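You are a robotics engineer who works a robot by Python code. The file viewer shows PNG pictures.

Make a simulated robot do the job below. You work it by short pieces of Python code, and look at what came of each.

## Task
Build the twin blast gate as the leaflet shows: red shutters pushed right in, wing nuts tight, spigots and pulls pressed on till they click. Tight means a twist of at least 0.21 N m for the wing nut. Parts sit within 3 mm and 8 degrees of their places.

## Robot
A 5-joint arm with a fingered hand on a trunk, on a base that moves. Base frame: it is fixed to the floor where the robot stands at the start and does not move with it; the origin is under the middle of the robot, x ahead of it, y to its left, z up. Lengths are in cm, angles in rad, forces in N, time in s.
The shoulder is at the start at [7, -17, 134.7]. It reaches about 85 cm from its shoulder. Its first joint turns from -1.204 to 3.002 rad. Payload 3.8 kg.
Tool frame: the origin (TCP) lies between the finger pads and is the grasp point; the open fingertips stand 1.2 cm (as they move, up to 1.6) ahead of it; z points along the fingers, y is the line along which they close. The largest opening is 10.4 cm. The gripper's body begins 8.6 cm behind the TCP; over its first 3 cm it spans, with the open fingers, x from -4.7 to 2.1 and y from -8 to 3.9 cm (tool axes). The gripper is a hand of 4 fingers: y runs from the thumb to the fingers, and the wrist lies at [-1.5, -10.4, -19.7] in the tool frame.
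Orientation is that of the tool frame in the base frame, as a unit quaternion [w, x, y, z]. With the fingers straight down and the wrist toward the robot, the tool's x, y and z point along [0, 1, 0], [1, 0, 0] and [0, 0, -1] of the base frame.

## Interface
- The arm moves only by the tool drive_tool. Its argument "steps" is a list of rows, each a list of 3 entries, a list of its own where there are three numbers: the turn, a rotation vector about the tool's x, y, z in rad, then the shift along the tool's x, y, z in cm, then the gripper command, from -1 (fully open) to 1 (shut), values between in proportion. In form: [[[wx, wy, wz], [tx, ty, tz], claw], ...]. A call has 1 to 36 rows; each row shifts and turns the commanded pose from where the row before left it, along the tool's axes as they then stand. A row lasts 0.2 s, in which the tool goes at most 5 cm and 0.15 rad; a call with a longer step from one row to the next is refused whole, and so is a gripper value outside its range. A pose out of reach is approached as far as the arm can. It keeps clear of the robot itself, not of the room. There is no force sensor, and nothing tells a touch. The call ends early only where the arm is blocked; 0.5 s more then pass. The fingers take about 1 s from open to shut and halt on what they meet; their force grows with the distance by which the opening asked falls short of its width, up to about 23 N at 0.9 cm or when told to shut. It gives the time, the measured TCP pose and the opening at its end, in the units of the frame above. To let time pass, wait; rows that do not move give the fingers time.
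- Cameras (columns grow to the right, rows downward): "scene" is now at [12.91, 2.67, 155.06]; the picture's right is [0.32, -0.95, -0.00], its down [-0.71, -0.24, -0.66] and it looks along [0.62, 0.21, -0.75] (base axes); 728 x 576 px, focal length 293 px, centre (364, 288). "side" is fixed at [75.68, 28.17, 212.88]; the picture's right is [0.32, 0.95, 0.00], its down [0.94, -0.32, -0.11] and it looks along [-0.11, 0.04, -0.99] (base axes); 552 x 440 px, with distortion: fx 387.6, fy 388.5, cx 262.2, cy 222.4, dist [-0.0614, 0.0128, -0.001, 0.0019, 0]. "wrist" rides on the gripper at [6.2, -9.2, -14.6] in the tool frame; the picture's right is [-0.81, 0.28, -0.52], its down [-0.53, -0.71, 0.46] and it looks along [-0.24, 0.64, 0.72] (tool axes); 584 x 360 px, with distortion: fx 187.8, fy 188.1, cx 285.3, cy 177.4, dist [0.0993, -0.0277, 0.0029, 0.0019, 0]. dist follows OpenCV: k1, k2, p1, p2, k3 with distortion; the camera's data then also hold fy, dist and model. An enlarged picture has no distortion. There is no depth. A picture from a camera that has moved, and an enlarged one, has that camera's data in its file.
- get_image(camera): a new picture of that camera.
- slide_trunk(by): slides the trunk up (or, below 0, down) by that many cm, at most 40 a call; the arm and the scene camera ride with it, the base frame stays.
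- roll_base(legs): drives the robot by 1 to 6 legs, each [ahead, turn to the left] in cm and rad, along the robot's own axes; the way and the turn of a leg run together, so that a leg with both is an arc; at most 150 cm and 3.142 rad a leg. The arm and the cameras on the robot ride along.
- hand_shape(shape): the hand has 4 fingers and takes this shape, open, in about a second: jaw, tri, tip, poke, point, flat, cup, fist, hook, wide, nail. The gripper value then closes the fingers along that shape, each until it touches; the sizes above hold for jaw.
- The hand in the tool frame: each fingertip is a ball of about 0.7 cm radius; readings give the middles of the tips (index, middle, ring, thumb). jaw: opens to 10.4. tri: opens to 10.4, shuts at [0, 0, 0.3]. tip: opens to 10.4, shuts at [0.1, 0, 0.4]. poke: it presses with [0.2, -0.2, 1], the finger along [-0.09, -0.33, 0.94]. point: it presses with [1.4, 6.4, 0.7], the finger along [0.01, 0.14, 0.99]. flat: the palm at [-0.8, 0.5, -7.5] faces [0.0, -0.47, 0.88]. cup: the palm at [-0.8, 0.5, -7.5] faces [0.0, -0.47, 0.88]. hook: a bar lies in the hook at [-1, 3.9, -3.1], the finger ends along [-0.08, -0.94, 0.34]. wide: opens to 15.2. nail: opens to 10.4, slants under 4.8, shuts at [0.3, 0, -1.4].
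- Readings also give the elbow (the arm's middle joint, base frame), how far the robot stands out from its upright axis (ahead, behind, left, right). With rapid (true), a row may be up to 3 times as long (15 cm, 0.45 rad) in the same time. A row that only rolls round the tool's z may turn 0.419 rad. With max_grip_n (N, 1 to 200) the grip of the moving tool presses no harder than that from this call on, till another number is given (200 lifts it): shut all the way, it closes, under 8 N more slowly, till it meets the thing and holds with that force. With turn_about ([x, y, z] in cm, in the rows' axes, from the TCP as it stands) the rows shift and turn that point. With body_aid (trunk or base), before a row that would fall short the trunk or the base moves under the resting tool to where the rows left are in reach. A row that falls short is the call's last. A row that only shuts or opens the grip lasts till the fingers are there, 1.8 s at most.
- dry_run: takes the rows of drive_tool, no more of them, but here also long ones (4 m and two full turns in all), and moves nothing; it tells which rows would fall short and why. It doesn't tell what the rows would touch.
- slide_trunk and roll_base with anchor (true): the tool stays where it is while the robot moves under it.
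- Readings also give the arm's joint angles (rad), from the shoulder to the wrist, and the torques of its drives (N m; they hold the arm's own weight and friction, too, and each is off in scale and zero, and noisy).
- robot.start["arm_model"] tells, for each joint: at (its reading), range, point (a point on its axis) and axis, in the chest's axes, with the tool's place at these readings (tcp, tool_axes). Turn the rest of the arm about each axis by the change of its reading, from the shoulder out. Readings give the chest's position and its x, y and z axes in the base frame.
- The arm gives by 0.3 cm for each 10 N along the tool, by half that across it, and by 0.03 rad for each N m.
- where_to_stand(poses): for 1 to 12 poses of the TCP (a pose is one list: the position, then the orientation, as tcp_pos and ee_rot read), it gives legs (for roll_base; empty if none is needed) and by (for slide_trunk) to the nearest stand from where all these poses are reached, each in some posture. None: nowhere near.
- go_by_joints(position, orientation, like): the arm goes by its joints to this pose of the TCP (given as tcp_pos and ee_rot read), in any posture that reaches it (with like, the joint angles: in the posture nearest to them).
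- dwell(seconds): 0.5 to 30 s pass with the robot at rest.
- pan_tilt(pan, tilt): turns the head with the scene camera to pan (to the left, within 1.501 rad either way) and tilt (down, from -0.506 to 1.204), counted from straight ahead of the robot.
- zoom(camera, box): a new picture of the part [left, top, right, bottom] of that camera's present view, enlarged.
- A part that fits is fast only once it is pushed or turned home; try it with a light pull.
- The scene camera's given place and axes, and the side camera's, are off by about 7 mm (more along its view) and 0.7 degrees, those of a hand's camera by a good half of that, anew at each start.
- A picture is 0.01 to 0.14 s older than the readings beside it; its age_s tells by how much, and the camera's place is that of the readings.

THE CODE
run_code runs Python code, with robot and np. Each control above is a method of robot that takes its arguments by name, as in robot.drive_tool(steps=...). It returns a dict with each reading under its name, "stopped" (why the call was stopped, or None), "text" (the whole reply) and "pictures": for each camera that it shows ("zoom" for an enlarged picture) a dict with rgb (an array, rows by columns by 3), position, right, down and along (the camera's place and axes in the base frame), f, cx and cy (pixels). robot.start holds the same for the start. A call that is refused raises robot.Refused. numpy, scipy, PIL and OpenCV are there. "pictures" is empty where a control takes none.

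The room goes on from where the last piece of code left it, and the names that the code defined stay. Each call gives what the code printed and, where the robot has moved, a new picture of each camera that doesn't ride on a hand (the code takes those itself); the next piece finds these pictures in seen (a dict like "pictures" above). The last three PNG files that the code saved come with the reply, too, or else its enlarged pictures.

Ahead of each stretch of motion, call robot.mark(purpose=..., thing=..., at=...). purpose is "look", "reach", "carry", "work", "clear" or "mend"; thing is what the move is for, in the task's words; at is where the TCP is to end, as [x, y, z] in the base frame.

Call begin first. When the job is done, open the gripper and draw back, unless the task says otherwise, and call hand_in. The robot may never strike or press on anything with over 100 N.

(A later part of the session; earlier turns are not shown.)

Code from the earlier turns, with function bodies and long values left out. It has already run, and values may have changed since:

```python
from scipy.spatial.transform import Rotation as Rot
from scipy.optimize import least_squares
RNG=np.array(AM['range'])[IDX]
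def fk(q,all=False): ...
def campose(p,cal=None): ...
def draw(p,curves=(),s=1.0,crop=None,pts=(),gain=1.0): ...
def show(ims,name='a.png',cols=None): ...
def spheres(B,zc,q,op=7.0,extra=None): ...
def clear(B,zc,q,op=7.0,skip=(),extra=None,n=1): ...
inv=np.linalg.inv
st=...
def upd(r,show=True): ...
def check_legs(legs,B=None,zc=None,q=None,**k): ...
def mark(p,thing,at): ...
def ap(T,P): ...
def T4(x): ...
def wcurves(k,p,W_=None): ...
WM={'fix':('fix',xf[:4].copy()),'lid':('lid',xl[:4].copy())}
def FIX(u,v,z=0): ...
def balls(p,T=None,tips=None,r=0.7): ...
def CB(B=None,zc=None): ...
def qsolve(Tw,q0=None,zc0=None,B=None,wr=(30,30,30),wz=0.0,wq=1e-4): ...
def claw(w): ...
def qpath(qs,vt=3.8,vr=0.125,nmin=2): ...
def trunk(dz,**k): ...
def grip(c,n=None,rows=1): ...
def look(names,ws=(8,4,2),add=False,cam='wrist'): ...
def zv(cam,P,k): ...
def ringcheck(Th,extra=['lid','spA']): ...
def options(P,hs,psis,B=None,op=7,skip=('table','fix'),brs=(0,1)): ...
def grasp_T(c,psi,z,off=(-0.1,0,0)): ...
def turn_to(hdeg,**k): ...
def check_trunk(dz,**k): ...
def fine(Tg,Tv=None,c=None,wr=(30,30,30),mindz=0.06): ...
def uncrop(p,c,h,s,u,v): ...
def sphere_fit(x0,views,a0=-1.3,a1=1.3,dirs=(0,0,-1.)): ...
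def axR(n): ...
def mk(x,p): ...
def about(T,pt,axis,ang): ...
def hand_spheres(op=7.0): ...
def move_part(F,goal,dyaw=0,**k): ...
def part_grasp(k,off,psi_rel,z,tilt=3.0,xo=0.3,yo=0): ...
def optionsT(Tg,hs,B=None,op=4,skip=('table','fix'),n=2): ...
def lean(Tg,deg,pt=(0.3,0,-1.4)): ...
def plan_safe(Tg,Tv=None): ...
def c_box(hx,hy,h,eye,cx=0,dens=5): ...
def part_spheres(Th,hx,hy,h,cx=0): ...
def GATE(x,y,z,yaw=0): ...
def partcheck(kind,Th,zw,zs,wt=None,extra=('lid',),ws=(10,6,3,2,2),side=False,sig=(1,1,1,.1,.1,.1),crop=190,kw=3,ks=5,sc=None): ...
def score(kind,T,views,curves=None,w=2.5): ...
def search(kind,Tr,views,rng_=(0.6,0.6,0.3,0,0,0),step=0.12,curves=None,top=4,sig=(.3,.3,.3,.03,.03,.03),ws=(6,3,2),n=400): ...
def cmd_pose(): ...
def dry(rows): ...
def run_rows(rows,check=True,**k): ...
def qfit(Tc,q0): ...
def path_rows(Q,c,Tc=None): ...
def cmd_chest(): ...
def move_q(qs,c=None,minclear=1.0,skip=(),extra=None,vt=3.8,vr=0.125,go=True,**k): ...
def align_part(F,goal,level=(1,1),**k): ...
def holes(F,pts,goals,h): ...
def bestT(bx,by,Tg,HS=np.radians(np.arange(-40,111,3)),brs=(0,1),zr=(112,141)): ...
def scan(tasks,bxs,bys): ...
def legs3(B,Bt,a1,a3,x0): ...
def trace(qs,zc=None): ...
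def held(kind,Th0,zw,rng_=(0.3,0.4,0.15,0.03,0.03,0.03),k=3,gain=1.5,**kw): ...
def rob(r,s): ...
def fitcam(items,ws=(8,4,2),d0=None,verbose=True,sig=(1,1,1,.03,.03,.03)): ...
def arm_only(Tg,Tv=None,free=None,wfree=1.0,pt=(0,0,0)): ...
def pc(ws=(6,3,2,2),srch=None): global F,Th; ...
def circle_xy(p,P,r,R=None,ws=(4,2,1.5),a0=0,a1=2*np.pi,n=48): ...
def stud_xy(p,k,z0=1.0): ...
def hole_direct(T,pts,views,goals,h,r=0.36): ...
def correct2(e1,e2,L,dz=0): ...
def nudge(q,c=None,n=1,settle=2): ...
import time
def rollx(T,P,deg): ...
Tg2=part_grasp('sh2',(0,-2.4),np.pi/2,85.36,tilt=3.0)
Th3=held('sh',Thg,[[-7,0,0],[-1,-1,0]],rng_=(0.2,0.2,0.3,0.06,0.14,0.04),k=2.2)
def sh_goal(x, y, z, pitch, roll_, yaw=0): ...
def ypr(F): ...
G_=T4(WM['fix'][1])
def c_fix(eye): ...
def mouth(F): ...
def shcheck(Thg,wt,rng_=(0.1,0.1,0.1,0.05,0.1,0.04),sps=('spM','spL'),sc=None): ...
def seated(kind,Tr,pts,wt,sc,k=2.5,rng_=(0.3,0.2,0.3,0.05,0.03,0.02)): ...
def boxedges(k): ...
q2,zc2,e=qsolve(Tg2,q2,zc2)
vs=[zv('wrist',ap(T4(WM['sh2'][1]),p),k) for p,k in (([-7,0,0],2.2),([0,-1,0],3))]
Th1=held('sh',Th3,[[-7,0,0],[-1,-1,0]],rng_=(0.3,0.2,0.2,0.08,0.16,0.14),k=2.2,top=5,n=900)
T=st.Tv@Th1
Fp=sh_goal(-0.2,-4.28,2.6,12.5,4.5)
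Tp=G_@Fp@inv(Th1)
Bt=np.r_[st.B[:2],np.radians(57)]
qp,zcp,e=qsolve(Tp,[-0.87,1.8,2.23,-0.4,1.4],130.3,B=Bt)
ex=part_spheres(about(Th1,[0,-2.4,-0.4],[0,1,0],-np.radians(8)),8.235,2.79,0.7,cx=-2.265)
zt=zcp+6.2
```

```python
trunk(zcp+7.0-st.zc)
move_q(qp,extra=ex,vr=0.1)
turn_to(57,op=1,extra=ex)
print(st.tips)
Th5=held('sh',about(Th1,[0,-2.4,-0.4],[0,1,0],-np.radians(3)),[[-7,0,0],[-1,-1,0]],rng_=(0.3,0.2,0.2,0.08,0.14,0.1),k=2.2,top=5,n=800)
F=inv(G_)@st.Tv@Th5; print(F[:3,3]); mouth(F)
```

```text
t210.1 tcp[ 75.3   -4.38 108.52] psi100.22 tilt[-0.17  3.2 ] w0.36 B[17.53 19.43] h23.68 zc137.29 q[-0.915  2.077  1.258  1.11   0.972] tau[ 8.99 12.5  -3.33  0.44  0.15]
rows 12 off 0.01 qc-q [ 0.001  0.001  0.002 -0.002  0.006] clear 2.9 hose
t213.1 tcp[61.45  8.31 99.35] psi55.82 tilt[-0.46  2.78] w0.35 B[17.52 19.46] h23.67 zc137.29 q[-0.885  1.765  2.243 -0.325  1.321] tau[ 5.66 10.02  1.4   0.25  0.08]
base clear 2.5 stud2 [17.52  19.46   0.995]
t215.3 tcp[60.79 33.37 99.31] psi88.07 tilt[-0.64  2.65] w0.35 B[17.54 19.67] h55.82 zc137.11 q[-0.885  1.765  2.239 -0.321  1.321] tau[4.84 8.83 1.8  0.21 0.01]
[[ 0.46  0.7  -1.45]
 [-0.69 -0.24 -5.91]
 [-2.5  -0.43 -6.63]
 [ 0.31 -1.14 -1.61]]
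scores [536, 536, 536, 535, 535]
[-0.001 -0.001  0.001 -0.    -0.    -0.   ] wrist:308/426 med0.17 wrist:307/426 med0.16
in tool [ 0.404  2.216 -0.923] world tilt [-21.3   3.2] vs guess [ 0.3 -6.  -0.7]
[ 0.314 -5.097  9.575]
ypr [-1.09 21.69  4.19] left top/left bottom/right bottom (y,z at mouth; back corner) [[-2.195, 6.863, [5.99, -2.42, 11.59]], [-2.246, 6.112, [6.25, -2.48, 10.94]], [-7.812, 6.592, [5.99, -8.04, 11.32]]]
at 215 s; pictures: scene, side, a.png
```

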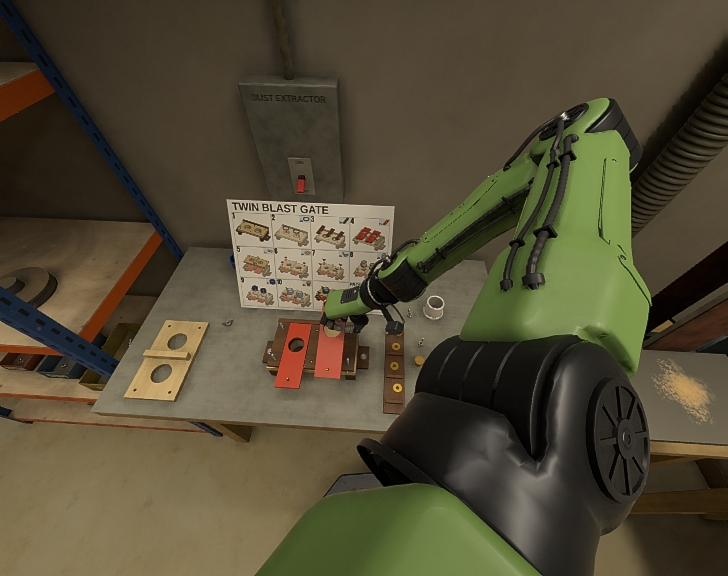

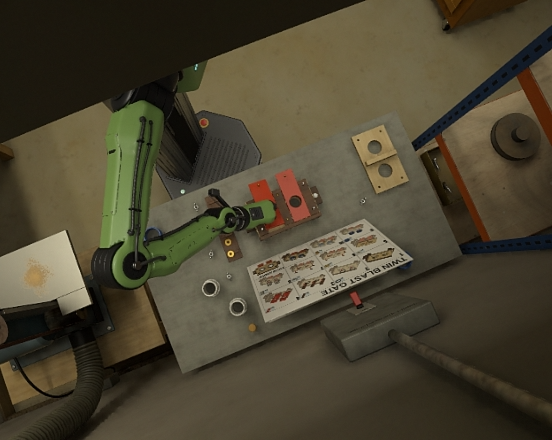

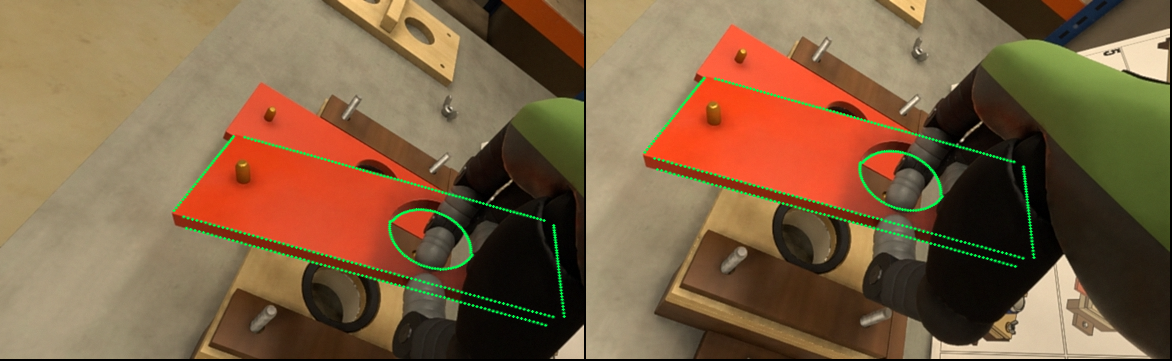

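```python
wt=[('fix',FIX(-2,-8),3),('fix',FIX(-3,7),3),'spR','lid']
look(wt); F=inv(G_)@st.Tv@Th5; print(F[:3,3]); y_,p_,r_=ypr(F)
Fg=sh_goal(-0.17,-4.25,4.9,p_,r_+0.5); 
fine(G_@Fg@inv(F)@inv(G_)@st.Tv)
scr=[('fix',FIX(0,2),4),'lid']
Th6,F=shcheck(Th5,wt,sc=scr,rng_=(0.1,0.1,0.1,0.03,0.05,0.03))
```

```text
cam wrist [-0.171 -0.18  -0.082 -0.003  0.    -0.   ] 776 / 934 med 0.26
seen tcp [60.757 33.482 99.488] psi 88.01 tilt [-0.62  2.68]
[ 0.09  -5.085  9.606]
dq [ 0.011  0.058  0.017 -0.007  0.045] trunk -5.63 err (np.float64(0.0), array([0., 0., 0.]))
t216.4 tcp[ 60.54  34.16 100.21] psi89.10 tilt[-0.67  2.18] w0.35 B[17.53 19.67] h55.80 zc137.11 q[-0.874  1.824  2.258 -0.33   1.365] tau[5.39 8.45 1.41 0.15 0.05]
t217.6 tcp[60.47 34.29 94.72] psi89.10 tilt[-0.78  2.18] w0.35 B[17.44 19.61] h55.81 zc131.77 q[-0.874  1.824  2.26  -0.332  1.365] tau[5.03 8.72 1.23 0.23 0.06]
cam wrist [-0.005 -0.253 -0.007 -0.002 -0.001 -0.   ] 717 / 869 med 0.32
seen tcp [60.401 34.337 94.824] psi 89.02 tilt [-0.75  2.16]
cam scene [-0.013 -0.063  0.055 -0.001 -0.    -0.001] 534 / 667 med 0.18
scores [738, 737, 737, 737]
[-0.    -0.002  0.001 -0.    -0.    -0.   ] wrist:294/426 med0.18 wrist:296/426 med0.23 scene:282/426 med0.32
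gate [-0.273 -4.245  4.98 ] tool [ 0.423  2.176 -0.983] tcp in gate [-0.014 -6.411  3.922] tips [[-0.438 -5.728  5.391]
 [-0.442 -7.579  5.483]]
ypr [ 0.11 22.32  5.1 ] left top/left bottom/right bottom (y,z at mouth; back corner) [[-1.477, 2.404, [5.34, -1.45, 7.02]], [-1.539, 1.651, [5.6, -1.52, 6.37]], [-7.097, 2.183, [5.43, -7.07, 6.83]]]
at 218 s; pictures: scene, side, a.png
```

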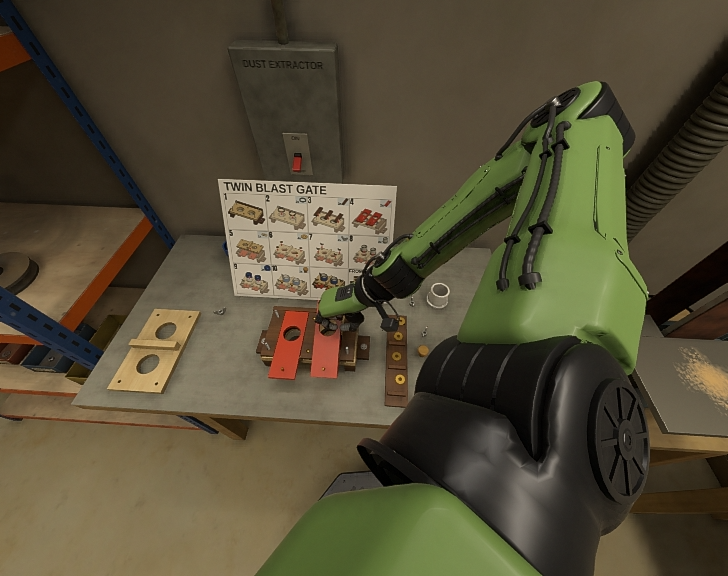

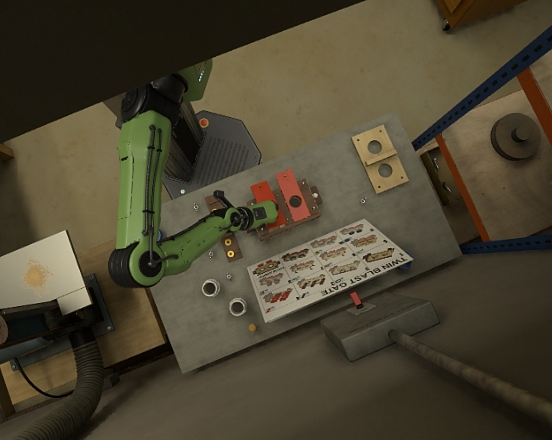

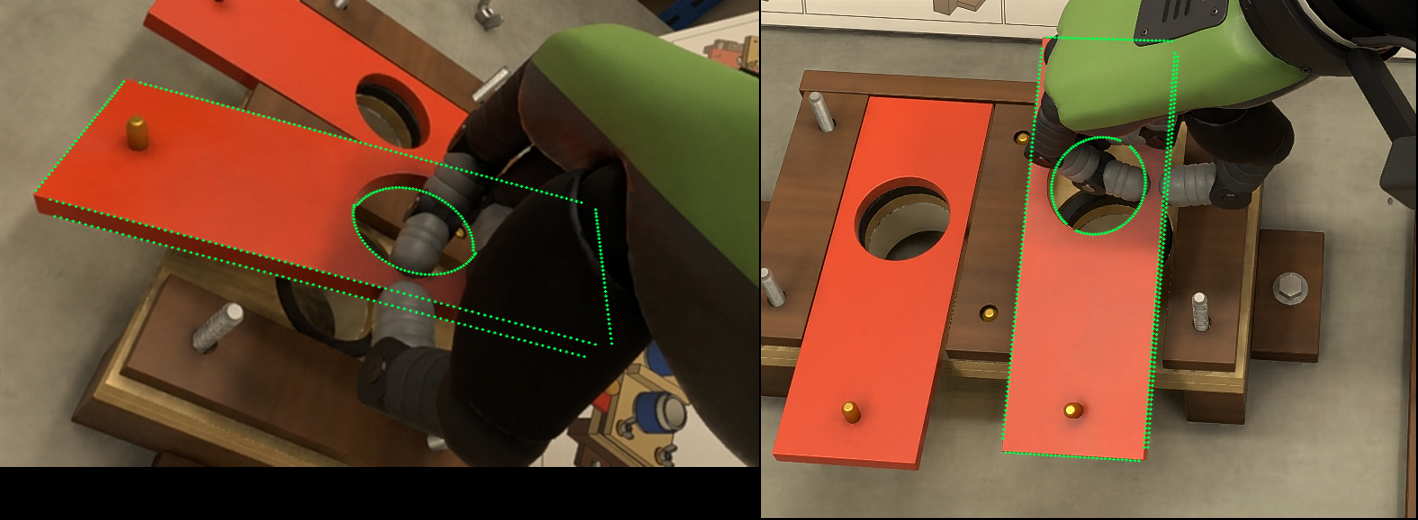

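```python
trunk(-3.45)
Th7,F=shcheck(about(Th6,[0,-2.4,-0.4],[0,1,0],np.radians(15)),wt,sc=scr,rng_=(0.15,0.1,0.2,0.06,0.1,0.05))
```

```text
t218.7 tcp[60.47 34.21 91.27] psi89.10 tilt[-0.67  2.18] w0.35 B[17.34 19.63] h55.80 zc128.34 q[-0.874  1.822  2.257 -0.328  1.363] tau[4.8  8.73 1.35 0.25 0.  ]
cam wrist [-0.025 -0.079  0.024 -0.001 -0.     0.001] 664 / 824 med 0.35
seen tcp [60.456 34.294 91.353] psi 89.03 tilt [-0.64  2.25]
cam scene [ 0.    -0.065  0.062 -0.001 -0.    -0.001] 507 / 655 med 0.18
scores [676, 676, 676, 675]
[ 0.     0.001 -0.002 -0.     0.     0.   ] wrist:262/426 med0.37 wrist:274/426 med0.35 scene:261/371 med0.35
gate [-0.176 -4.295  1.651] tool [ 0.377  2.182 -1.12 ] tcp in gate [ 0.038 -6.456  0.45 ] tips [[-0.384 -5.777  1.921]
 [-0.387 -7.628  2.011]]
ypr [-0.87  7.33  1.17] left top/left bottom/right bottom (y,z at mouth; back corner) [[-1.419, 0.851, [5.79, -1.6, 2.36]], [-1.433, 0.145, [5.88, -1.61, 1.66]], [-7.013, 0.271, [5.78, -7.19, 1.77]]]
at 219 s; pictures: scene, side, a.png
```

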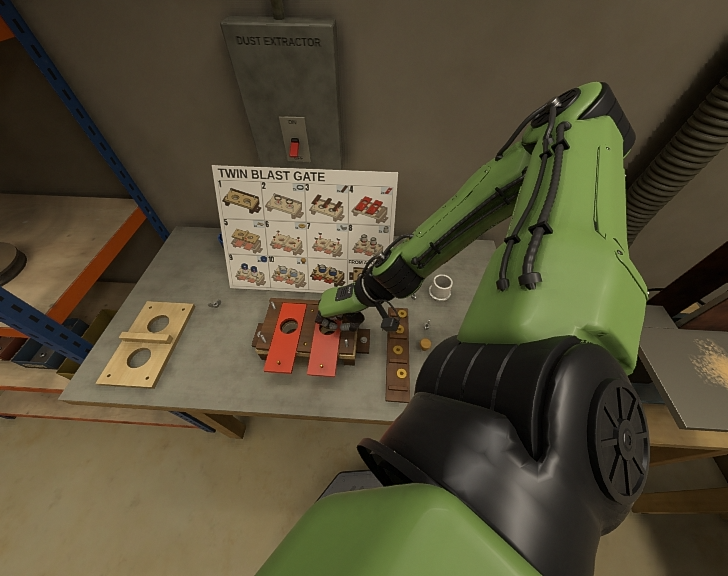

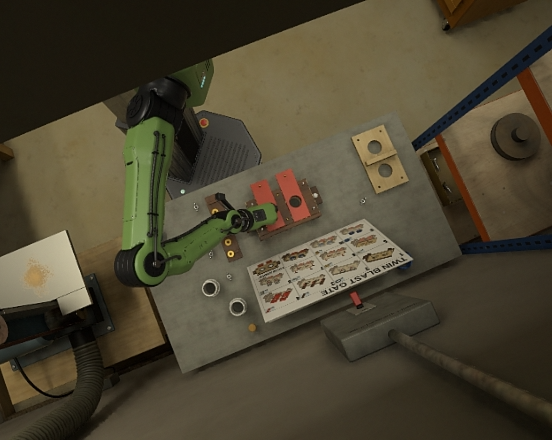

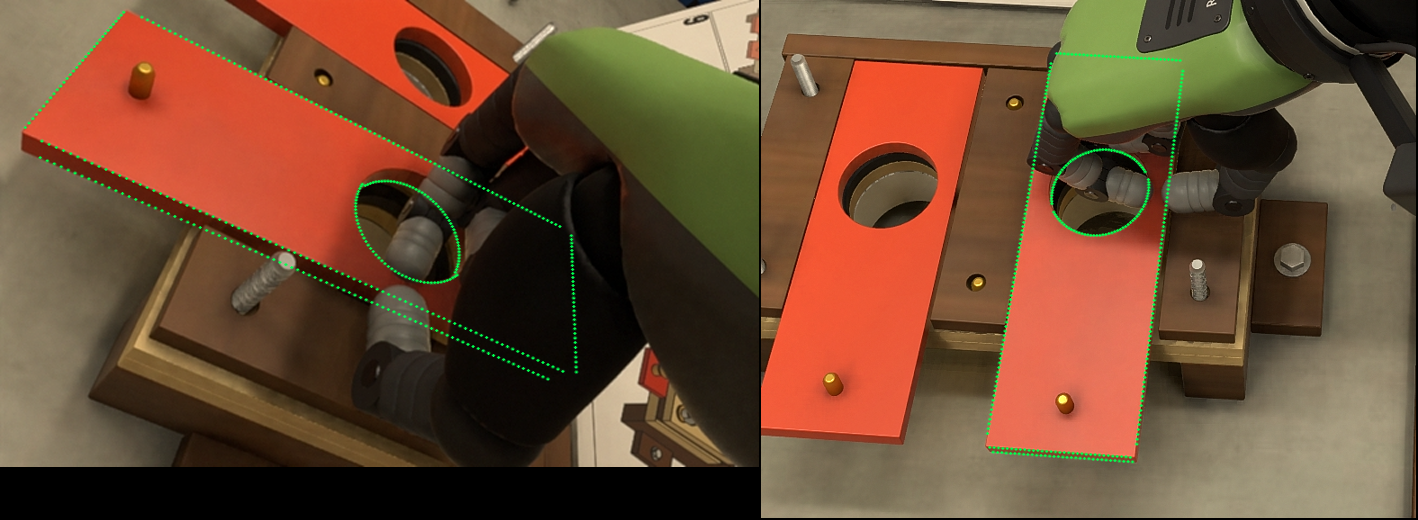

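```python
mark('clear','second red shutter',st.T[:3,3]+[0,0,7])
grip(claw(1.7),rows=2)
trunk(7)
Tsh2=seated('sh',GATE(-0.1,-4.3,0.85),[[-3,0,0]],wt,scr,k=2)
```

```text
t220.2 tcp[60.48 34.18 91.24] psi88.98 tilt[-0.67  2.18] w1.91 B[17.36 19.63] h55.81 zc128.34 q[-0.874  1.822  2.258 -0.33   1.363] tau[4.84 8.72 1.35 0.11 0.03]
tips [[0.32, 1.65, -1.34], [-0.87, -0.46, -4.9], [-2.5, -0.68, -5.64], [0.37, -1.81, -1.47]]
t221.6 tcp[60.44 34.3  98.22] psi88.98 tilt[-0.67  2.18] w1.91 B[17.33 19.54] h55.81 zc135.07 q[-0.874  1.822  2.257 -0.328  1.363] tau[ 5.64 10.01  1.67  0.17  0.08]
cam wrist [-0.04  -0.143 -0.029  0.    -0.    -0.001] 610 / 859 med 0.34
seen tcp [60.441 34.263 98.307] psi 89.02 tilt [-0.65  2.26]
cam scene [ 0.038 -0.039 -0.021 -0.    -0.001 -0.001] 550 / 674 med 0.17
scores [579, 578, 578, 578]
[-0.  0. -0. -0.  0.  0.] wrist:337/426 med0.25 scene:306/371 med0.21
gate [-0.066 -4.312  0.846] [-0.65 -0.35  0.52]
at 222 s; pictures: scene, side, a.png
```

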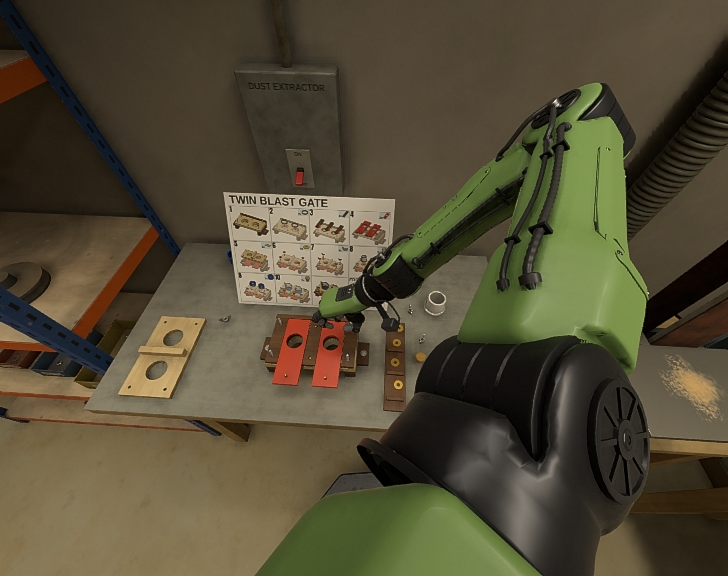

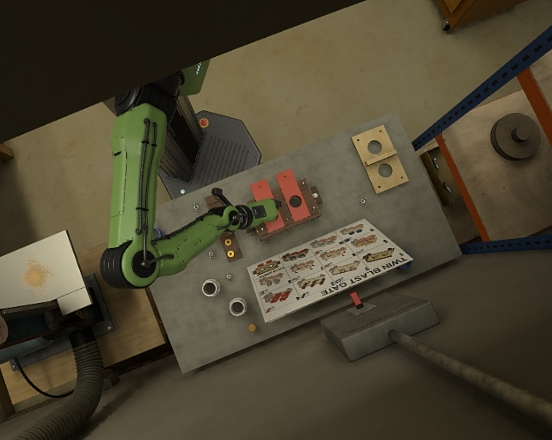

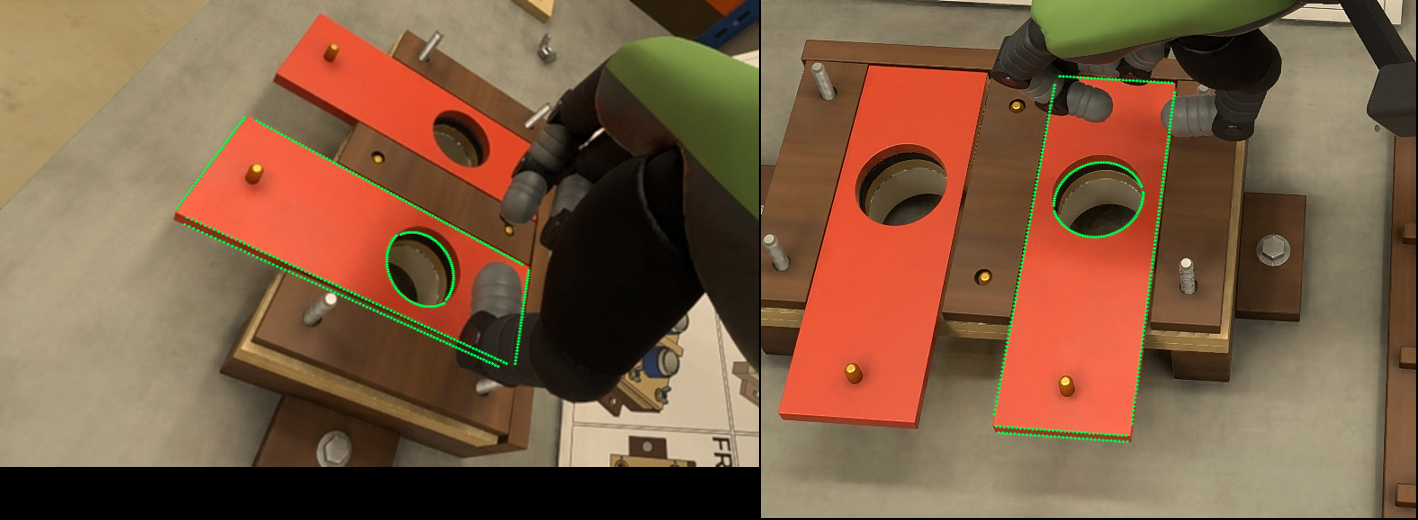

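```python
WM['shR']=('sh',np.r_[Tsh2[:3,3],np.arctan2(Tsh2[1,0],Tsh2[0,0])]); del WM['sh2']
TL=T4(WM['lid'][1])
def c_handle(x,e): return [c+[x[0],x[1],x[2]] for c in c_box(x[3],x[4],x[2],e-[x[0],x[1],x[2]])]
vs=[zv('scene',TL[:3,3],6),zv('side',TL[:3,3],6)]
x0=np.array([0,0,2.0,5.5,0.75]); Ns={id(p):[len(c) for c in c_handle(x0,ap(inv(TL),campose(p)[0]))] for p in vs}
show([draw(v,[ap(TL,c) for c in c_handle(x0,ap(inv(TL),campose(v)[0]))]+wcurves('lid',v),gain=1.2) for v in vs])
Tpick=grasp_T(TL[:3,3],WM['lid'][1][3]-np.pi/2,88.45,(0,0,0)); Tplace=grasp_T(FIX(0,0),WM['fix'][1][3]+np.pi/2,94.2,(0,0,0))
scan({'pick':Tpick,'place':Tplace},[-10,-5,0,5,10],[50,55,60,65,70,75,80])
```

```text
-10 50  pick:0.13/h68/z137/j2 0.6 place:0.13/h47/z125/j2 1.9
-10 55  pick:0.13/h65/z141/j2 0.6 place:0.11/h44/z123/j2 1.9
-10 60  pick:0.13/h59/z141/j2 0.5 place:0.07/h41/z119/j2 1.9
-10 65  pick:0.11/h50/z138/j2 0.5 place:-0.07/h44/z117/j2 1.8
-10 70  pick:0.10/h44/z140/j2 0.4 place:-
-10 75  pick:0.07/h35/z140/j2 0.3 place:-
-10 80  pick:-0.03/h23/z136/j2 0.2 place:-
-5 50  pick:0.14/h74/z141/j2 0.6 place:0.15/h41/z127/j2 1.9
-5 55  pick:0.14/h68/z140/j2 0.6 place:0.14/h38/z126/j2 2.0
-5 60  pick:0.14/h62/z139/j2 0.6 place:0.13/h32/z121/j2 2.0
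-5 65  pick:0.13/h56/z139/j2 0.6 place:0.10/h32/z121/j2 2.0
-5 70  pick:0.12/h50/z141/j2 0.5 place:0.04/h29/z116/j2 2.0
-5 75  pick:0.09/h38/z138/j2 0.4 place:-0.42/h38/z114/j2 1.8
-5 80  pick:0.05/h29/z141/j2 0.3 place:-
0 50  pick:0.14/h77/z139/j2 0.6 place:0.16/h35/z128/j2 2.0
0 55  pick:0.15/h74/z140/j2 0.7 place:0.16/h32/z127/j2 2.0
0 60  pick:0.14/h68/z139/j2 0.7 place:0.15/h29/z127/j2 2.0
0 65  pick:0.15/h65/z140/j2 0.7 place:0.13/h23/z121/j2 2.1
0 70  pick:0.14/h59/z140/j2 0.7 place:0.11/h23/z122/j2 2.1
0 75  pick:0.13/h50/z141/j2 0.6 place:0.07/h20/z116/j2 2.1
0 80  pick:0.10/h35/z140/j2 0.4 place:-0.08/h26/z117/j2 1.9
5 50  pick:0.15/h83/z139/j2 0.7 place:0.17/h32/z130/j2 2.0
5 55  pick:0.15/h80/z139/j2 0.7 place:0.16/h26/z127/j2 2.1
5 60  pick:0.15/h80/z141/j2 0.8 place:0.16/h23/z127/j2 2.1
5 65  pick:0.15/h71/z138/j2 0.8 place:0.15/h20/z126/j2 2.1
5 70  pick:0.15/h62/z136/j2 0.8 place:0.14/h17/z124/j2 2.1
5 75  pick:0.14/h53/z135/j2 0.7 place:0.12/h14/z121/j2 2.2
5 80  pick:0.14/h47/z137/j2 0.7 place:0.06/h14/z118/j2 2.1
10 50  pick:0.15/h89/z139/j2 0.7 place:0.17/h29/z131/j2 2.0
10 55  pick:0.15/h89/z140/j2 0.8 place:0.16/h23/z129/j2 2.1
10 60  pick:0.15/h83/z137/j2 0.8 place:0.15/h20/z130/j2 2.1
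10 65  pick:0.14/h77/z134/j2 0.9 place:0.15/h14/z126/j2 2.2
10 70  pick:0.03/h68/z132/j2 1.0 place:0.15/h11/z125/j2 2.2
10 75  pick:- place:0.14/h8/z123/j2 2.2
10 80  pick:0.01/h44/z130/j2 0.7 place:0.10/h5/z118/j2 2.2
at 222 s; pictures: a.png
```

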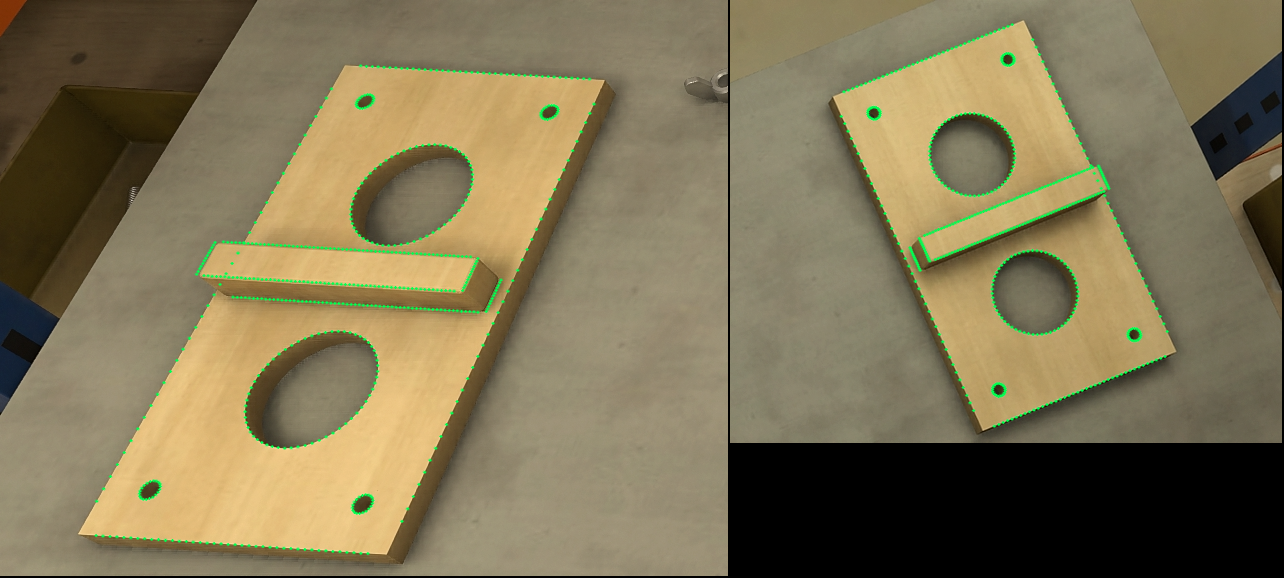

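```python
print(RNG)
for B in ([10,50],[5,52],[8,46],[4,45]):
    print('B',B); print(' pick'); optionsT(Tpick,np.arange(66,96,4),B=np.r_[B,0],op=4,skip=('table','lid'))
    print(' place'); optionsT(Tplace,np.arange(20,48,4),B=np.r_[B,0],op=2,skip=('table','fix'))
```

```text
[[-1.152  2.967]
 [-0.401  2.566]
 [ 0.035  2.513]
 [-2.007  2.007]
 [-3.002  3.002]]
B [10, 50]
 pick
82 0 131.8 [-0.27  0.67  2.14 -1.8   1.58] [0.1  1.79 0.21] [(6.8, 'stud0'), (7.4, 'legL')]
86 0 136.1 [-0.38  0.7   2.04 -1.66  1.7 ] [0.08 1.43 0.09] [(7.4, 'legL'), (9.2, 'shelf')]
90 0 139.5 [-0.46  0.71  1.95 -1.55  1.81] [0.08 1.23 0.01] [(7.4, 'legL'), (9.2, 'shelf')]
94 0 142.5 [-0.52  0.71  1.86 -1.45  1.91] [0.08 1.1  0.09] [(7.4, 'legL'), (9.2, 'shelf')]
 place
20 1 117.3 [-0.63  2.33  1.94  0.55  1.35] [0.12 3.21 0.31] [(5.4, 'stud2'), (5.4, 'stud3')]
24 1 125.0 [-0.8   2.19  1.91  0.43  1.22] [0.07 1.63 0.13] [(5.4, 'stud2'), (5.4, 'stud3')]
28 1 129.7 [-0.9   2.07  1.87  0.37  1.13] [0.05 1.17 0.08] [(5.4, 'stud2'), (5.4, 'stud3')]
32 1 133.2 [-0.97  1.96  1.83  0.35  1.06] [0.05 0.92 0.07] [(5.4, 'stud2'), (5.4, 'stud3')]
36 1 136.0 [-1.02  1.85  1.79  0.34  1.  ] [0.05 0.77 0.06] [(5.4, 'stud2'), (5.4, 'stud3')]
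40 1 138.5 [-1.05  1.75  1.74  0.35  0.94] [0.05 0.65 0.06] [(5.4, 'stud2'), (5.4, 'stud3')]
B [5, 52]
 pick
70 0 124.9 [ 0.01  0.6   2.16 -1.92  1.23] [0.14 2.88 0.65] [(5.9, 'fix'), (6.3, 'stud0')]
74 0 131.4 [-0.15  0.64  2.04 -1.72  1.39] [0.1  1.89 0.36] [(7.4, 'legL'), (9.2, 'shelf')]
78 0 136.0 [-0.26  0.67  1.94 -1.57  1.51] [0.08 1.47 0.21] [(7.4, 'legL'), (9.2, 'shelf')]
82 0 139.6 [-0.34  0.69  1.85 -1.46  1.63] [0.08 1.23 0.11] [(7.4, 'legL'), (9.2, 'shelf')]
86 0 142.7 [-0.41  0.71  1.76 -1.36  1.73] [0.08 1.08 0.02] [(7.4, 'legL'), (9.2, 'shelf')]
 place
20 1 108.0 [-0.51  2.39  1.69  0.88  1.45] [ 0.44 13.39  1.69] [(5.4, 'stud2'), (5.4, 'stud3')]
24 1 121.3 [-0.77  2.22  1.72  0.64  1.26] [0.07 2.03 0.2 ] [(5.4, 'stud2'), (5.4, 'stud3')]
28 1 127.0 [-0.87  2.1   1.69  0.58  1.17] [0.06 1.36 0.13] [(5.4, 'stud2'), (5.4, 'stud3')]
32 1 131.0 [-0.94  1.99  1.65  0.54  1.1 ] [0.05 1.06 0.1 ] [(5.4, 'stud2'), (5.4, 'stud3')]
36 1 134.1 [-0.99  1.89  1.61  0.53  1.04] [0.05 0.88 0.09] [(5.4, 'stud2'), (5.4, 'stud3')]
40 1 136.6 [-1.03  1.79  1.56  0.53  0.99] [0.05 0.75 0.09] [(5.4, 'stud2'), (5.4, 'stud3')]
44 1 138.9 [-1.06  1.69  1.51  0.54  0.95] [0.05 0.67 0.1 ] [(5.3, 'stud3'), (5.4, 'stud2')]
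B [8, 46]
 pick
82 0 131.0 [-0.12  0.65  2.02 -1.8   1.48] [0.1  1.99 0.31] [(6.7, 'stud0'), (7.4, 'legL')]
86 0 136.3 [-0.23  0.67  1.9  -1.64  1.61] [0.08 1.5  0.16] [(7.4, 'legL'), (9.2, 'shelf')]
90 0 140.4 [-0.31  0.68  1.79 -1.51  1.71] [0.08 1.24 0.06] [(7.4, 'legL'), (9.2, 'shelf')]
94 0 143.9 [-0.37  0.68  1.69 -1.4   1.81] [0.08 1.07 0.03] [(7.4, 'legL'), (9.2, 'shelf')]
 place
24 1 114.3 [-0.57  2.35  1.91  0.58  1.46] [0.15 4.2  0.45] [(5.4, 'stud2'), (5.4, 'stud3')]
28 1 123.4 [-0.77  2.21  1.9   0.42  1.3 ] [0.07 1.77 0.15] [(5.4, 'stud2'), (5.4, 'stud3')]
32 1 128.5 [-0.87  2.08  1.86  0.36  1.21] [0.05 1.24 0.09] [(5.4, 'stud2'), (5.4, 'stud3')]
36 1 132.3 [-0.94  1.97  1.82  0.33  1.13] [0.05 0.97 0.07] [(5.4, 'stud2'), (5.4, 'stud3')]
40 1 135.3 [-0.99  1.85  1.78  0.32  1.07] [0.05 0.8  0.07] [(5.4, 'stud2'), (5.4, 'stud3')]
44 1 137.9 [-1.03  1.75  1.73  0.33  1.01] [0.05 0.69 0.07] [(5.4, 'stud3'), (5.4, 'stud2')]
B [4, 45]
 pick
78 0 129.5 [ 0.02  0.63  1.91 -1.77  1.34] [0.11 2.28 0.49] [(7.4, 'legL'), (8.6, 'stud0')]
82 0 135.7 [-0.1   0.65  1.79 -1.59  1.47] [0.09 1.61 0.28] [(7.4, 'legL'), (9.2, 'shelf')]
86 0 140.4 [-0.18  0.66  1.67 -1.44  1.57] [0.08 1.28 0.16] [(7.4, 'legL'), (9.2, 'shelf')]
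90 0 144.2 [-0.24  0.66  1.55 -1.32  1.67] [0.08 1.07 0.07] [(7.4, 'legL'), (9.2, 'shelf')]
 place
28 1 116.1 [-0.64  2.3   1.77  0.62  1.44] [0.11 3.07 0.35] [(5.4, 'stud2'), (5.4, 'stud3')]
32 1 123.9 [-0.79  2.16  1.76  0.51  1.31] [0.06 1.63 0.16] [(5.4, 'stud2'), (5.4, 'stud3')]
36 1 128.7 [-0.88  2.04  1.72  0.46  1.23] [0.05 1.2  0.11] [(5.4, 'stud2'), (5.4, 'stud3')]
40 1 132.3 [-0.94  1.93  1.68  0.44  1.16] [0.05 0.96 0.09] [(5.4, 'stud2'), (5.4, 'stud3')]
44 1 135.2 [-0.98  1.82  1.64  0.43  1.1 ] [0.05 0.82 0.09] [(5.4, 'stud2'), (5.4, 'stud3')]
at 222 s; pictures: none, as the robot has not moved
```

```python
print(' pick'); optionsT(Tpick,np.arange(80,130,4),op=4,skip=('table','lid'))
print(' place'); optionsT(Tplace,np.arange(50,76,4),op=2,skip=('table','fix'))
for B in ([15,28],[14,34],[12,40]):
    print('B',B); print(' pick'); optionsT(Tpick,np.arange(80,116,4),B=np.r_[B,0],op=4,skip=('table','lid'))
    print(' place'); optionsT(Tplace,np.arange(32,64,4),B=np.r_[B,0],op=2,skip=('table','fix'))
```

```text
pick
108 0 131.3 [ 0.27  0.67  1.41 -1.78  1.61] [0.1  2.67 0.39] [(5.0, 'legR'), (7.4, 'legL')]
112 0 139.7 [ 0.19  0.65  1.18 -1.53  1.71] [0.08 1.59 0.17] [(5.0, 'legR'), (7.4, 'legL')]
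 place
54 1 120.4 [-0.65  2.32  2.29 -0.16  1.81] [0.1  1.91 0.07] [(5.0, 'legR'), (5.4, 'stud2')]
58 1 125.6 [-0.78  2.14  2.26 -0.26  1.67] [0.08 1.34 0.  ] [(5.0, 'legR'), (5.4, 'stud2')]
62 1 129.5 [-0.86  1.98  2.22 -0.3   1.55] [0.08 1.1  0.03] [(5.0, 'legR'), (5.4, 'stud2')]
66 1 132.9 [-0.91  1.82  2.18 -0.31  1.44] [0.07 0.99 0.04] [(5.0, 'legR'), (5.4, 'stud3')]
B [15, 28]
 pick
100 0 129.7 [ 0.14  0.65  1.71 -1.89  1.58] [0.11 2.64 0.37] [(4.2, 'stud0'), (6.6, 'fix')]
104 0 137.8 [ 0.03  0.64  1.53 -1.66  1.7 ] [0.08 1.65 0.14] [(7.4, 'legL'), (9.2, 'shelf')]
108 0 143.7 [-0.02  0.63  1.35 -1.48  1.79] [0.08 1.22 0.04] [(7.4, 'legL'), (9.2, 'shelf')]
 place
44 1 121.0 [-0.66  2.28  2.25 -0.03  1.63] [0.1  2.03 0.09] [(5.4, 'stud2'), (5.4, 'stud3')]
48 1 126.4 [-0.79  2.12  2.22 -0.12  1.5 ] [0.08 1.38 0.02] [(5.4, 'stud2'), (5.4, 'stud3')]
52 1 130.4 [-0.87  1.97  2.17 -0.15  1.39] [0.07 1.11 0.  ] [(5.4, 'stud2'), (5.4, 'stud3')]
56 1 133.7 [-0.93  1.82  2.13 -0.17  1.29] [0.06 0.95 0.01] [(5.4, 'stud3'), (5.4, 'stud2')]
60 1 136.5 [-0.97  1.69  2.07 -0.16  1.2 ] [0.06 0.85 0.  ] [(5.4, 'stud3'), (5.4, 'stud2')]
B [14, 34]
 pick
96 0 131.0 [ 0.    0.65  1.86 -1.89  1.6 ] [0.1  2.26 0.27] [(4.4, 'stud0'), (6.9, 'fix')]
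100 0 137.8 [-0.1   0.64  1.7  -1.69  1.72] [0.08 1.57 0.1 ] [(7.4, 'legL'), (9.2, 'shelf')]
104 0 143.1 [-0.16  0.63  1.55 -1.53  1.81] [0.08 1.23 0.  ] [(7.4, 'legL'), (9.2, 'shelf')]
 place
36 1 119.3 [-0.62  2.31  2.21  0.12  1.57] [0.12 2.51 0.16] [(5.4, 'stud2'), (5.4, 'stud3')]
40 1 125.6 [-0.78  2.15  2.18  0.01  1.42] [0.08 1.52 0.06] [(5.4, 'stud2'), (5.4, 'stud3')]
44 1 129.9 [-0.87  2.01  2.14 -0.04  1.32] [0.07 1.15 0.02] [(5.4, 'stud2'), (5.4, 'stud3')]
48 1 133.3 [-0.94  1.88  2.1  -0.06  1.22] [0.06 0.96 0.01] [(5.4, 'stud2'), (5.4, 'stud3')]
52 1 136.2 [-0.98  1.75  2.05 -0.06  1.14] [0.06 0.83 0.02] [(5.4, 'stud3'), (5.4, 'stud2')]
B [12, 40]
 pick
92 0 133.6 [-0.14  0.65  1.92 -1.79  1.63] [0.09 1.82 0.19] [(7.1, 'stud0'), (7.4, 'legL')]
96 0 139.0 [-0.23  0.65  1.79 -1.63  1.74] [0.08 1.41 0.06] [(7.4, 'legL'), (9.2, 'shelf')]
100 0 143.3 [-0.29  0.65  1.66 -1.5   1.83] [0.08 1.17 0.03] [(7.4, 'legL'), (9.2, 'shelf')]
 place
32 1 123.4 [-0.74  2.22  2.1   0.2   1.38] [0.08 1.81 0.12] [(5.4, 'stud2'), (5.4, 'stud3')]
36 1 128.5 [-0.85  2.08  2.06  0.14  1.27] [0.06 1.26 0.06] [(5.4, 'stud2'), (5.4, 'stud3')]
40 1 132.2 [-0.92  1.96  2.02  0.11  1.19] [0.06 1.   0.04] [(5.4, 'stud2'), (5.4, 'stud3')]
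44 1 135.3 [-0.98  1.83  1.97  0.1   1.11] [0.05 0.83 0.04] [(5.4, 'stud2'), (5.4, 'stud3')]
48 1 137.9 [-1.02  1.72  1.92  0.1   1.05] [0.05 0.72 0.04] [(5.3, 'stud3'), (5.4, 'stud2')]
at 222 s; pictures: none, as the robot has not moved
```

```python
src='''
def upath(qa,qb,B,zc,n=9,wt=6.0,zmin=None,up=None,op=3,extra=None,skip=(),mc=3.0,wp=0.02,q_init=None):
    """smooth joint waypoints from qa to qb that keep the tool's tilt near a blend of the end tilts and stay clear"""
    C=CB(B,zc); ua=fk(qa)[2,:3]; ub=fk(qb)[2,:3]
    Q0=np.linspace(qa,qb,n+2)[1:-1] if q_init is None else q_init
    def f(x,col):
        Q=np.vstack([qa,x.reshape(-1,5),qb]); Ts=[C@fk(q) for q in Q]; P=np.array([T[:3,3] for T in Ts]); r=[np.diff(Q,axis=0).ravel()*0.7,np.diff(Q,2,axis=0).ravel()*1.5,np.diff(P,axis=0).ravel()*wp,np.diff(P,2,axis=0).ravel()*wp*3]
        for i,(T,q) in enumerate(zip(Ts[1:-1],Q[1:-1])):
            s=(i+1)/(n+1); u=ua*(1-s)+ub*s; r.append(wt*(T[2,:2]-u[:2]/np.linalg.norm(u)))
            if zmin is not None: r.append([0.5*max(zmin-T[2,3],0)])
            if col: r.append([0.5*max(mc-clear(B,zc,q,op,skip+('legR','legL'),extra)[0],0)])
        return np.concatenate(r)
    lo=np.tile(RNG[:,0]+0.04,n); hi=np.tile(RNG[:,1]-0.04,n); x=np.clip(Q0.ravel(),lo+1e-4,hi-1e-4)
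    x=least_squares(f,x,bounds=(lo,hi),args=(False,),max_nfev=40).x
    if min(clear(B,zc,q,op,skip+('legR','legL'),extra)[0] for q in x.reshape(-1,5))<mc-0.3: x=least_squares(f,x,bounds=(lo,hi),args=(True,),max_nfev=12).x
    Q=np.vstack([x.reshape(-1,5),qb])
    for q in Q:
        T=C@fk(q); print(T[:3,3].round(0),'psi',int(np.degrees(np.arctan2(T[1,1],T[0,1]))),'tilt',int(np.degrees(np.arccos(min(-T[2,2],1)))),clear(B,zc,q,op,skip+('legR','legL'),extra,n=2)[0],end=' | ')
    print(); return Q
'''
exec(src); open('lib22.py','w').write(src)
Tpick=grasp_T(TL[:3,3],WM['lid'][1][3]-np.pi/2,88.6,(-0.5,0,0))
Bp=np.r_[st.B[:2],np.radians(111)]
qk,zk,e=qsolve(Tpick,[0.2,0.65,1.2,-1.55,1.7],138,B=Bp); print(qk,zk,e,Tpick[:3,3])
t0=time.time(); Q=upath(st.q,qk,Bp,zk+7,wt=1.0,op=4); print(time.time()-t0)
print(check_legs([[0,np.radians(111)-st.h]],op=4))
el=spheres(Bp,zk,qk)[6]; print('elbow',el)
```

```text
[ 0.223  0.66   1.239 -1.598  1.678] 137.38691828653998 (np.float64(0.0), array([0., 0., 0.])) [54.371 78.106 88.6  ]
[ 34.  64. 105.] psi 128 tilt 3 (13.5, 'sander') | [ 38.  64. 102.] psi 112 tilt 3 (13.5, 'sander') | [ 42.  65. 100.] psi 97 tilt 4 (13.5, 'sander') | [45. 66. 98.] psi 81 tilt 4 (12.7, 'table') | [48. 67. 96.] psi 67 tilt 5 (9.4, 'lid') | [50. 69. 94.] psi 53 tilt 4 (6.6, 'lid') | [51. 71. 94.] psi 40 tilt 4 (5.1, 'lid') | [53. 73. 93.] psi 27 tilt 3 (5.0, 'lid') | [54. 76. 94.] psi 15 tilt 1 (5.8, 'lid') | [54. 78. 96.] psi 3 tilt 0 (7.3, 'lid') | 
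1.5509185791015625
((4.8602344812143885, 'stud0'), array([17.33 , 19.54 ,  1.937]))
elbow [ 46.922  47.825 111.904   6.5  ]
at 222 s; pictures: none, as the robot has not moved
```

```python
mark('reach','lid',Tpick[:3,3])
trunk(zk+8-st.zc)
upd(robot.hand_shape(shape='jaw')); st.wmax=10.4; st.c=-1
turn_to(111.7,op=10.4)
qk,zk,e=qsolve(Tpick,qk,zk); print(qk,zk,e)
Q=upath(st.q,qk,st.B,st.zc,wt=0.7,op=6)
move_q(Q,claw(4.5))
print(st.tips)
look(['lid',('fix',FIX(0,8),3)])
show([draw(st.wr,wcurves('lid',st.wr)+balls(st.wr,st.Tv),s=1.6,gain=1.3)])
```

```text
t223.3 tcp[ 60.54  34.26 108.48] psi88.98 tilt[-0.67  2.18] w1.91 B[17.58 19.62] h55.81 zc145.63 q[-0.876  1.82   2.258 -0.33   1.361] tau[5.61 9.71 1.99 0.04 0.13]
t224.2 tcp[ 60.55  34.29 108.49] psi89.10 tilt[-0.67  2.18] w9.68 B[17.54 19.65] h55.81 zc145.63 q[-0.876  1.82   2.257 -0.328  1.361] tau[ 5.65 10.16  1.8   0.11  0.05]
base clear 4.9 legR [17.54 19.65  1.95]
t227.3 tcp[ 30.48  63.16 108.61] psi143.65 tilt[-0.57  2.15] w9.9 B[17.61 19.57] h110.33 zc145.5 q[-0.874  1.824  2.258 -0.332  1.365] tau[5.28 8.58 1.32 0.18 0.02]
[ 0.232  0.663  1.294 -1.653  1.662] 135.72559212174124 (np.float64(0.0), array([0., 0., 0.]))
[ 34.  64. 106.] psi 127 tilt 3 (13.3, 'sander') | [ 38.  65. 104.] psi 112 tilt 4 (13.3, 'sander') | [ 42.  66. 102.] psi 96 tilt 6 (13.3, 'sander') | [ 45.  67. 100.] psi 81 tilt 7 (11.6, 'lid') | [48. 68. 99.] psi 67 tilt 7 (9.0, 'lid') | [50. 70. 98.] psi 53 tilt 7 (7.5, 'lid') | [52. 72. 97.] psi 40 tilt 6 (6.7, 'lid') | [53. 74. 97.] psi 27 tilt 4 (6.6, 'lid') | [54. 76. 97.] psi 15 tilt 2 (7.3, 'lid') | [54. 78. 98.] psi 3 tilt 0 (8.5, 'lid') | 
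dry: row 2, 5, 8, 9, 10, 11, 12, 13, 14, 15, 16, 17, 18, 19, 20, 21, 22 (row 2: the arm can't take that pose from t
dry: row 2, 5, 9, 10, 11, 12, 13, 14, 15, 16, 17, 18, 19, 20, 21, 22, 23, 24 (row 2: the arm can't take that pose f
dry: row 2, 10, 13, 15, 17, 27 (row 2: the arm can't take that pose from this posture; short by 1.2 cm and 0.07 rad
dry: row 2, 5, 7, 8, 9, 10, 11, 12, 13, 14, 15, 16, 17, 18, 19, 20 (row 2: the arm can't take that pose from this p
dry: row 2, 16, 34 (row 2: the arm can't take that pose from this posture; short by 1.0 cm and 0.052 rad; another p
rows 38 off 0.22 qc-q [0.001 0.003 0.003 0.003 0.005] clear 4.8 legR
Traceback (most recent call last):
  File "code137", line 7, in <module>
    move_q(Q,claw(4.5))
    ~~~~~~^^^^^^^^^^^^^
Exception: would fall short: row 2, 16, 34 (row 2: the arm can't take that pose from this posture; short by 1.0 cm and 0.052 rad; another posture of the arm reaches the last pose; with body_aid the robot looks for a place from which the rows are in reach)
at 227 s; pictures: scene, side
```

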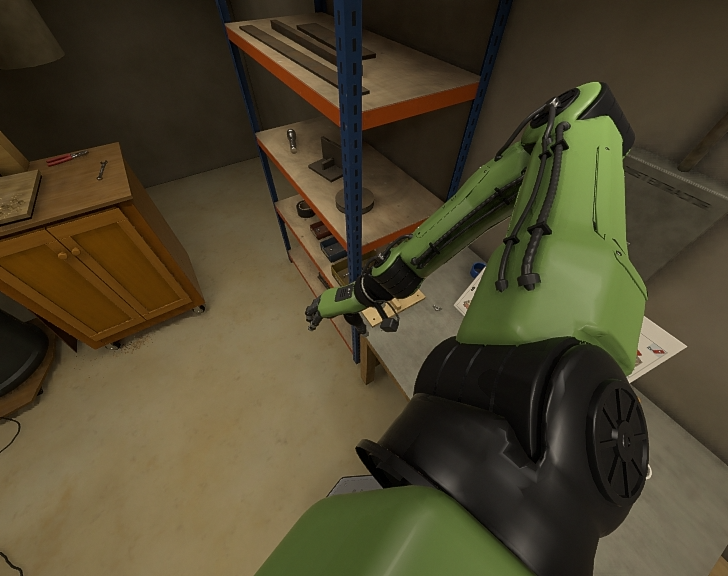

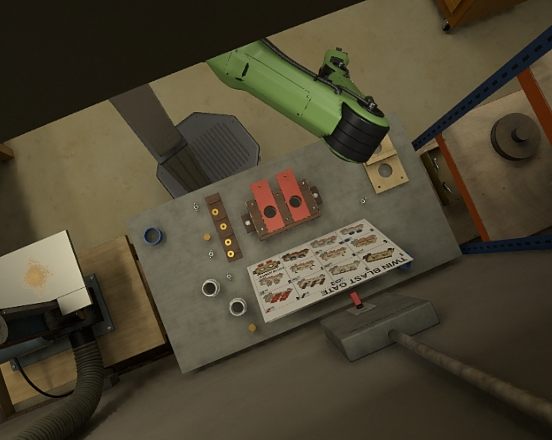

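```python
Tc=cmd_chest(); qc,off=qfit(Tc,st.q); print(qc,off,(inv(fk(qc))@Tc)[:3,3],Rot.from_matrix((inv(fk(qc))@Tc)[:3,:3]).as_rotvec())
QQ=qpath([qc]+list(Q),3.8,0.125); print(QQ[:8])
for T0_ in (Tc,None):
    rows=path_rows(QQ,0.1,T0_); r=robot.dry_run(steps=rows[:36]); print(r['text'][:900]); print(np.round(rows[1][0],3),np.round(rows[1][1],2))
for k in (1,2,3,4,5):
    r=robot.dry_run(steps=rows[:k]); print(k,r.get('would fall short'),{a:b for a,b in r.items() if 'elbow' in a or 'joint' in a})
```

```text
[-0.873  1.827  2.261 -0.329  1.37 ] 0.21841658249626758 [0.042 0.15  0.147] [ 0.001 -0.002  0.001]
[[-0.873  1.827  2.261 -0.329  1.37 ]
 [-0.872  1.792  2.254 -0.353  1.372]
 [-0.872  1.723  2.24  -0.401  1.377]
 [-0.872  1.636  2.224 -0.46   1.383]
 [-0.86   1.552  2.205 -0.519  1.392]
 [-0.846  1.469  2.186 -0.577  1.4  ]
 [-0.824  1.388  2.165 -0.637  1.409]
 [-0.796  1.309  2.141 -0.697  1.417]]
would fall short: row 2, 5, 8, 9, 10, 11, 12, 13, 14, 15, 16, 17, 18, 19, 20, 21, 22 (row 2: the arm can't take that pose from this posture; short by 1.7 cm and 0.087 rad; another posture of the arm reaches the last pose; with body_aid the robot looks for a place from which the rows are in reach)
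fingertips at the last pose, as now bent (base frame): [[60.3, 79.1, 98.1], [60.4, 77.4, 98.0], [60.5, 75.8, 98.3], [48.4, 77.7, 98.2]]
[-0.008 -0.008  0.096] [-1.23 -0.75  0.81]
every row is in reach
fingertips at the last pose, as now bent (base frame): [[60.1, 79.1, 98.0], [60.2, 77.4, 97.9], [60.3, 75.8, 98.2], [48.3, 77.8, 98.1]]
[-0.008 -0.008  0.096] [-1.23 -0.75  0.81]
1 None {}
2 None {}
3 None {}
4 None {}
5 None {}
at 227 s; pictures: scene, side
```

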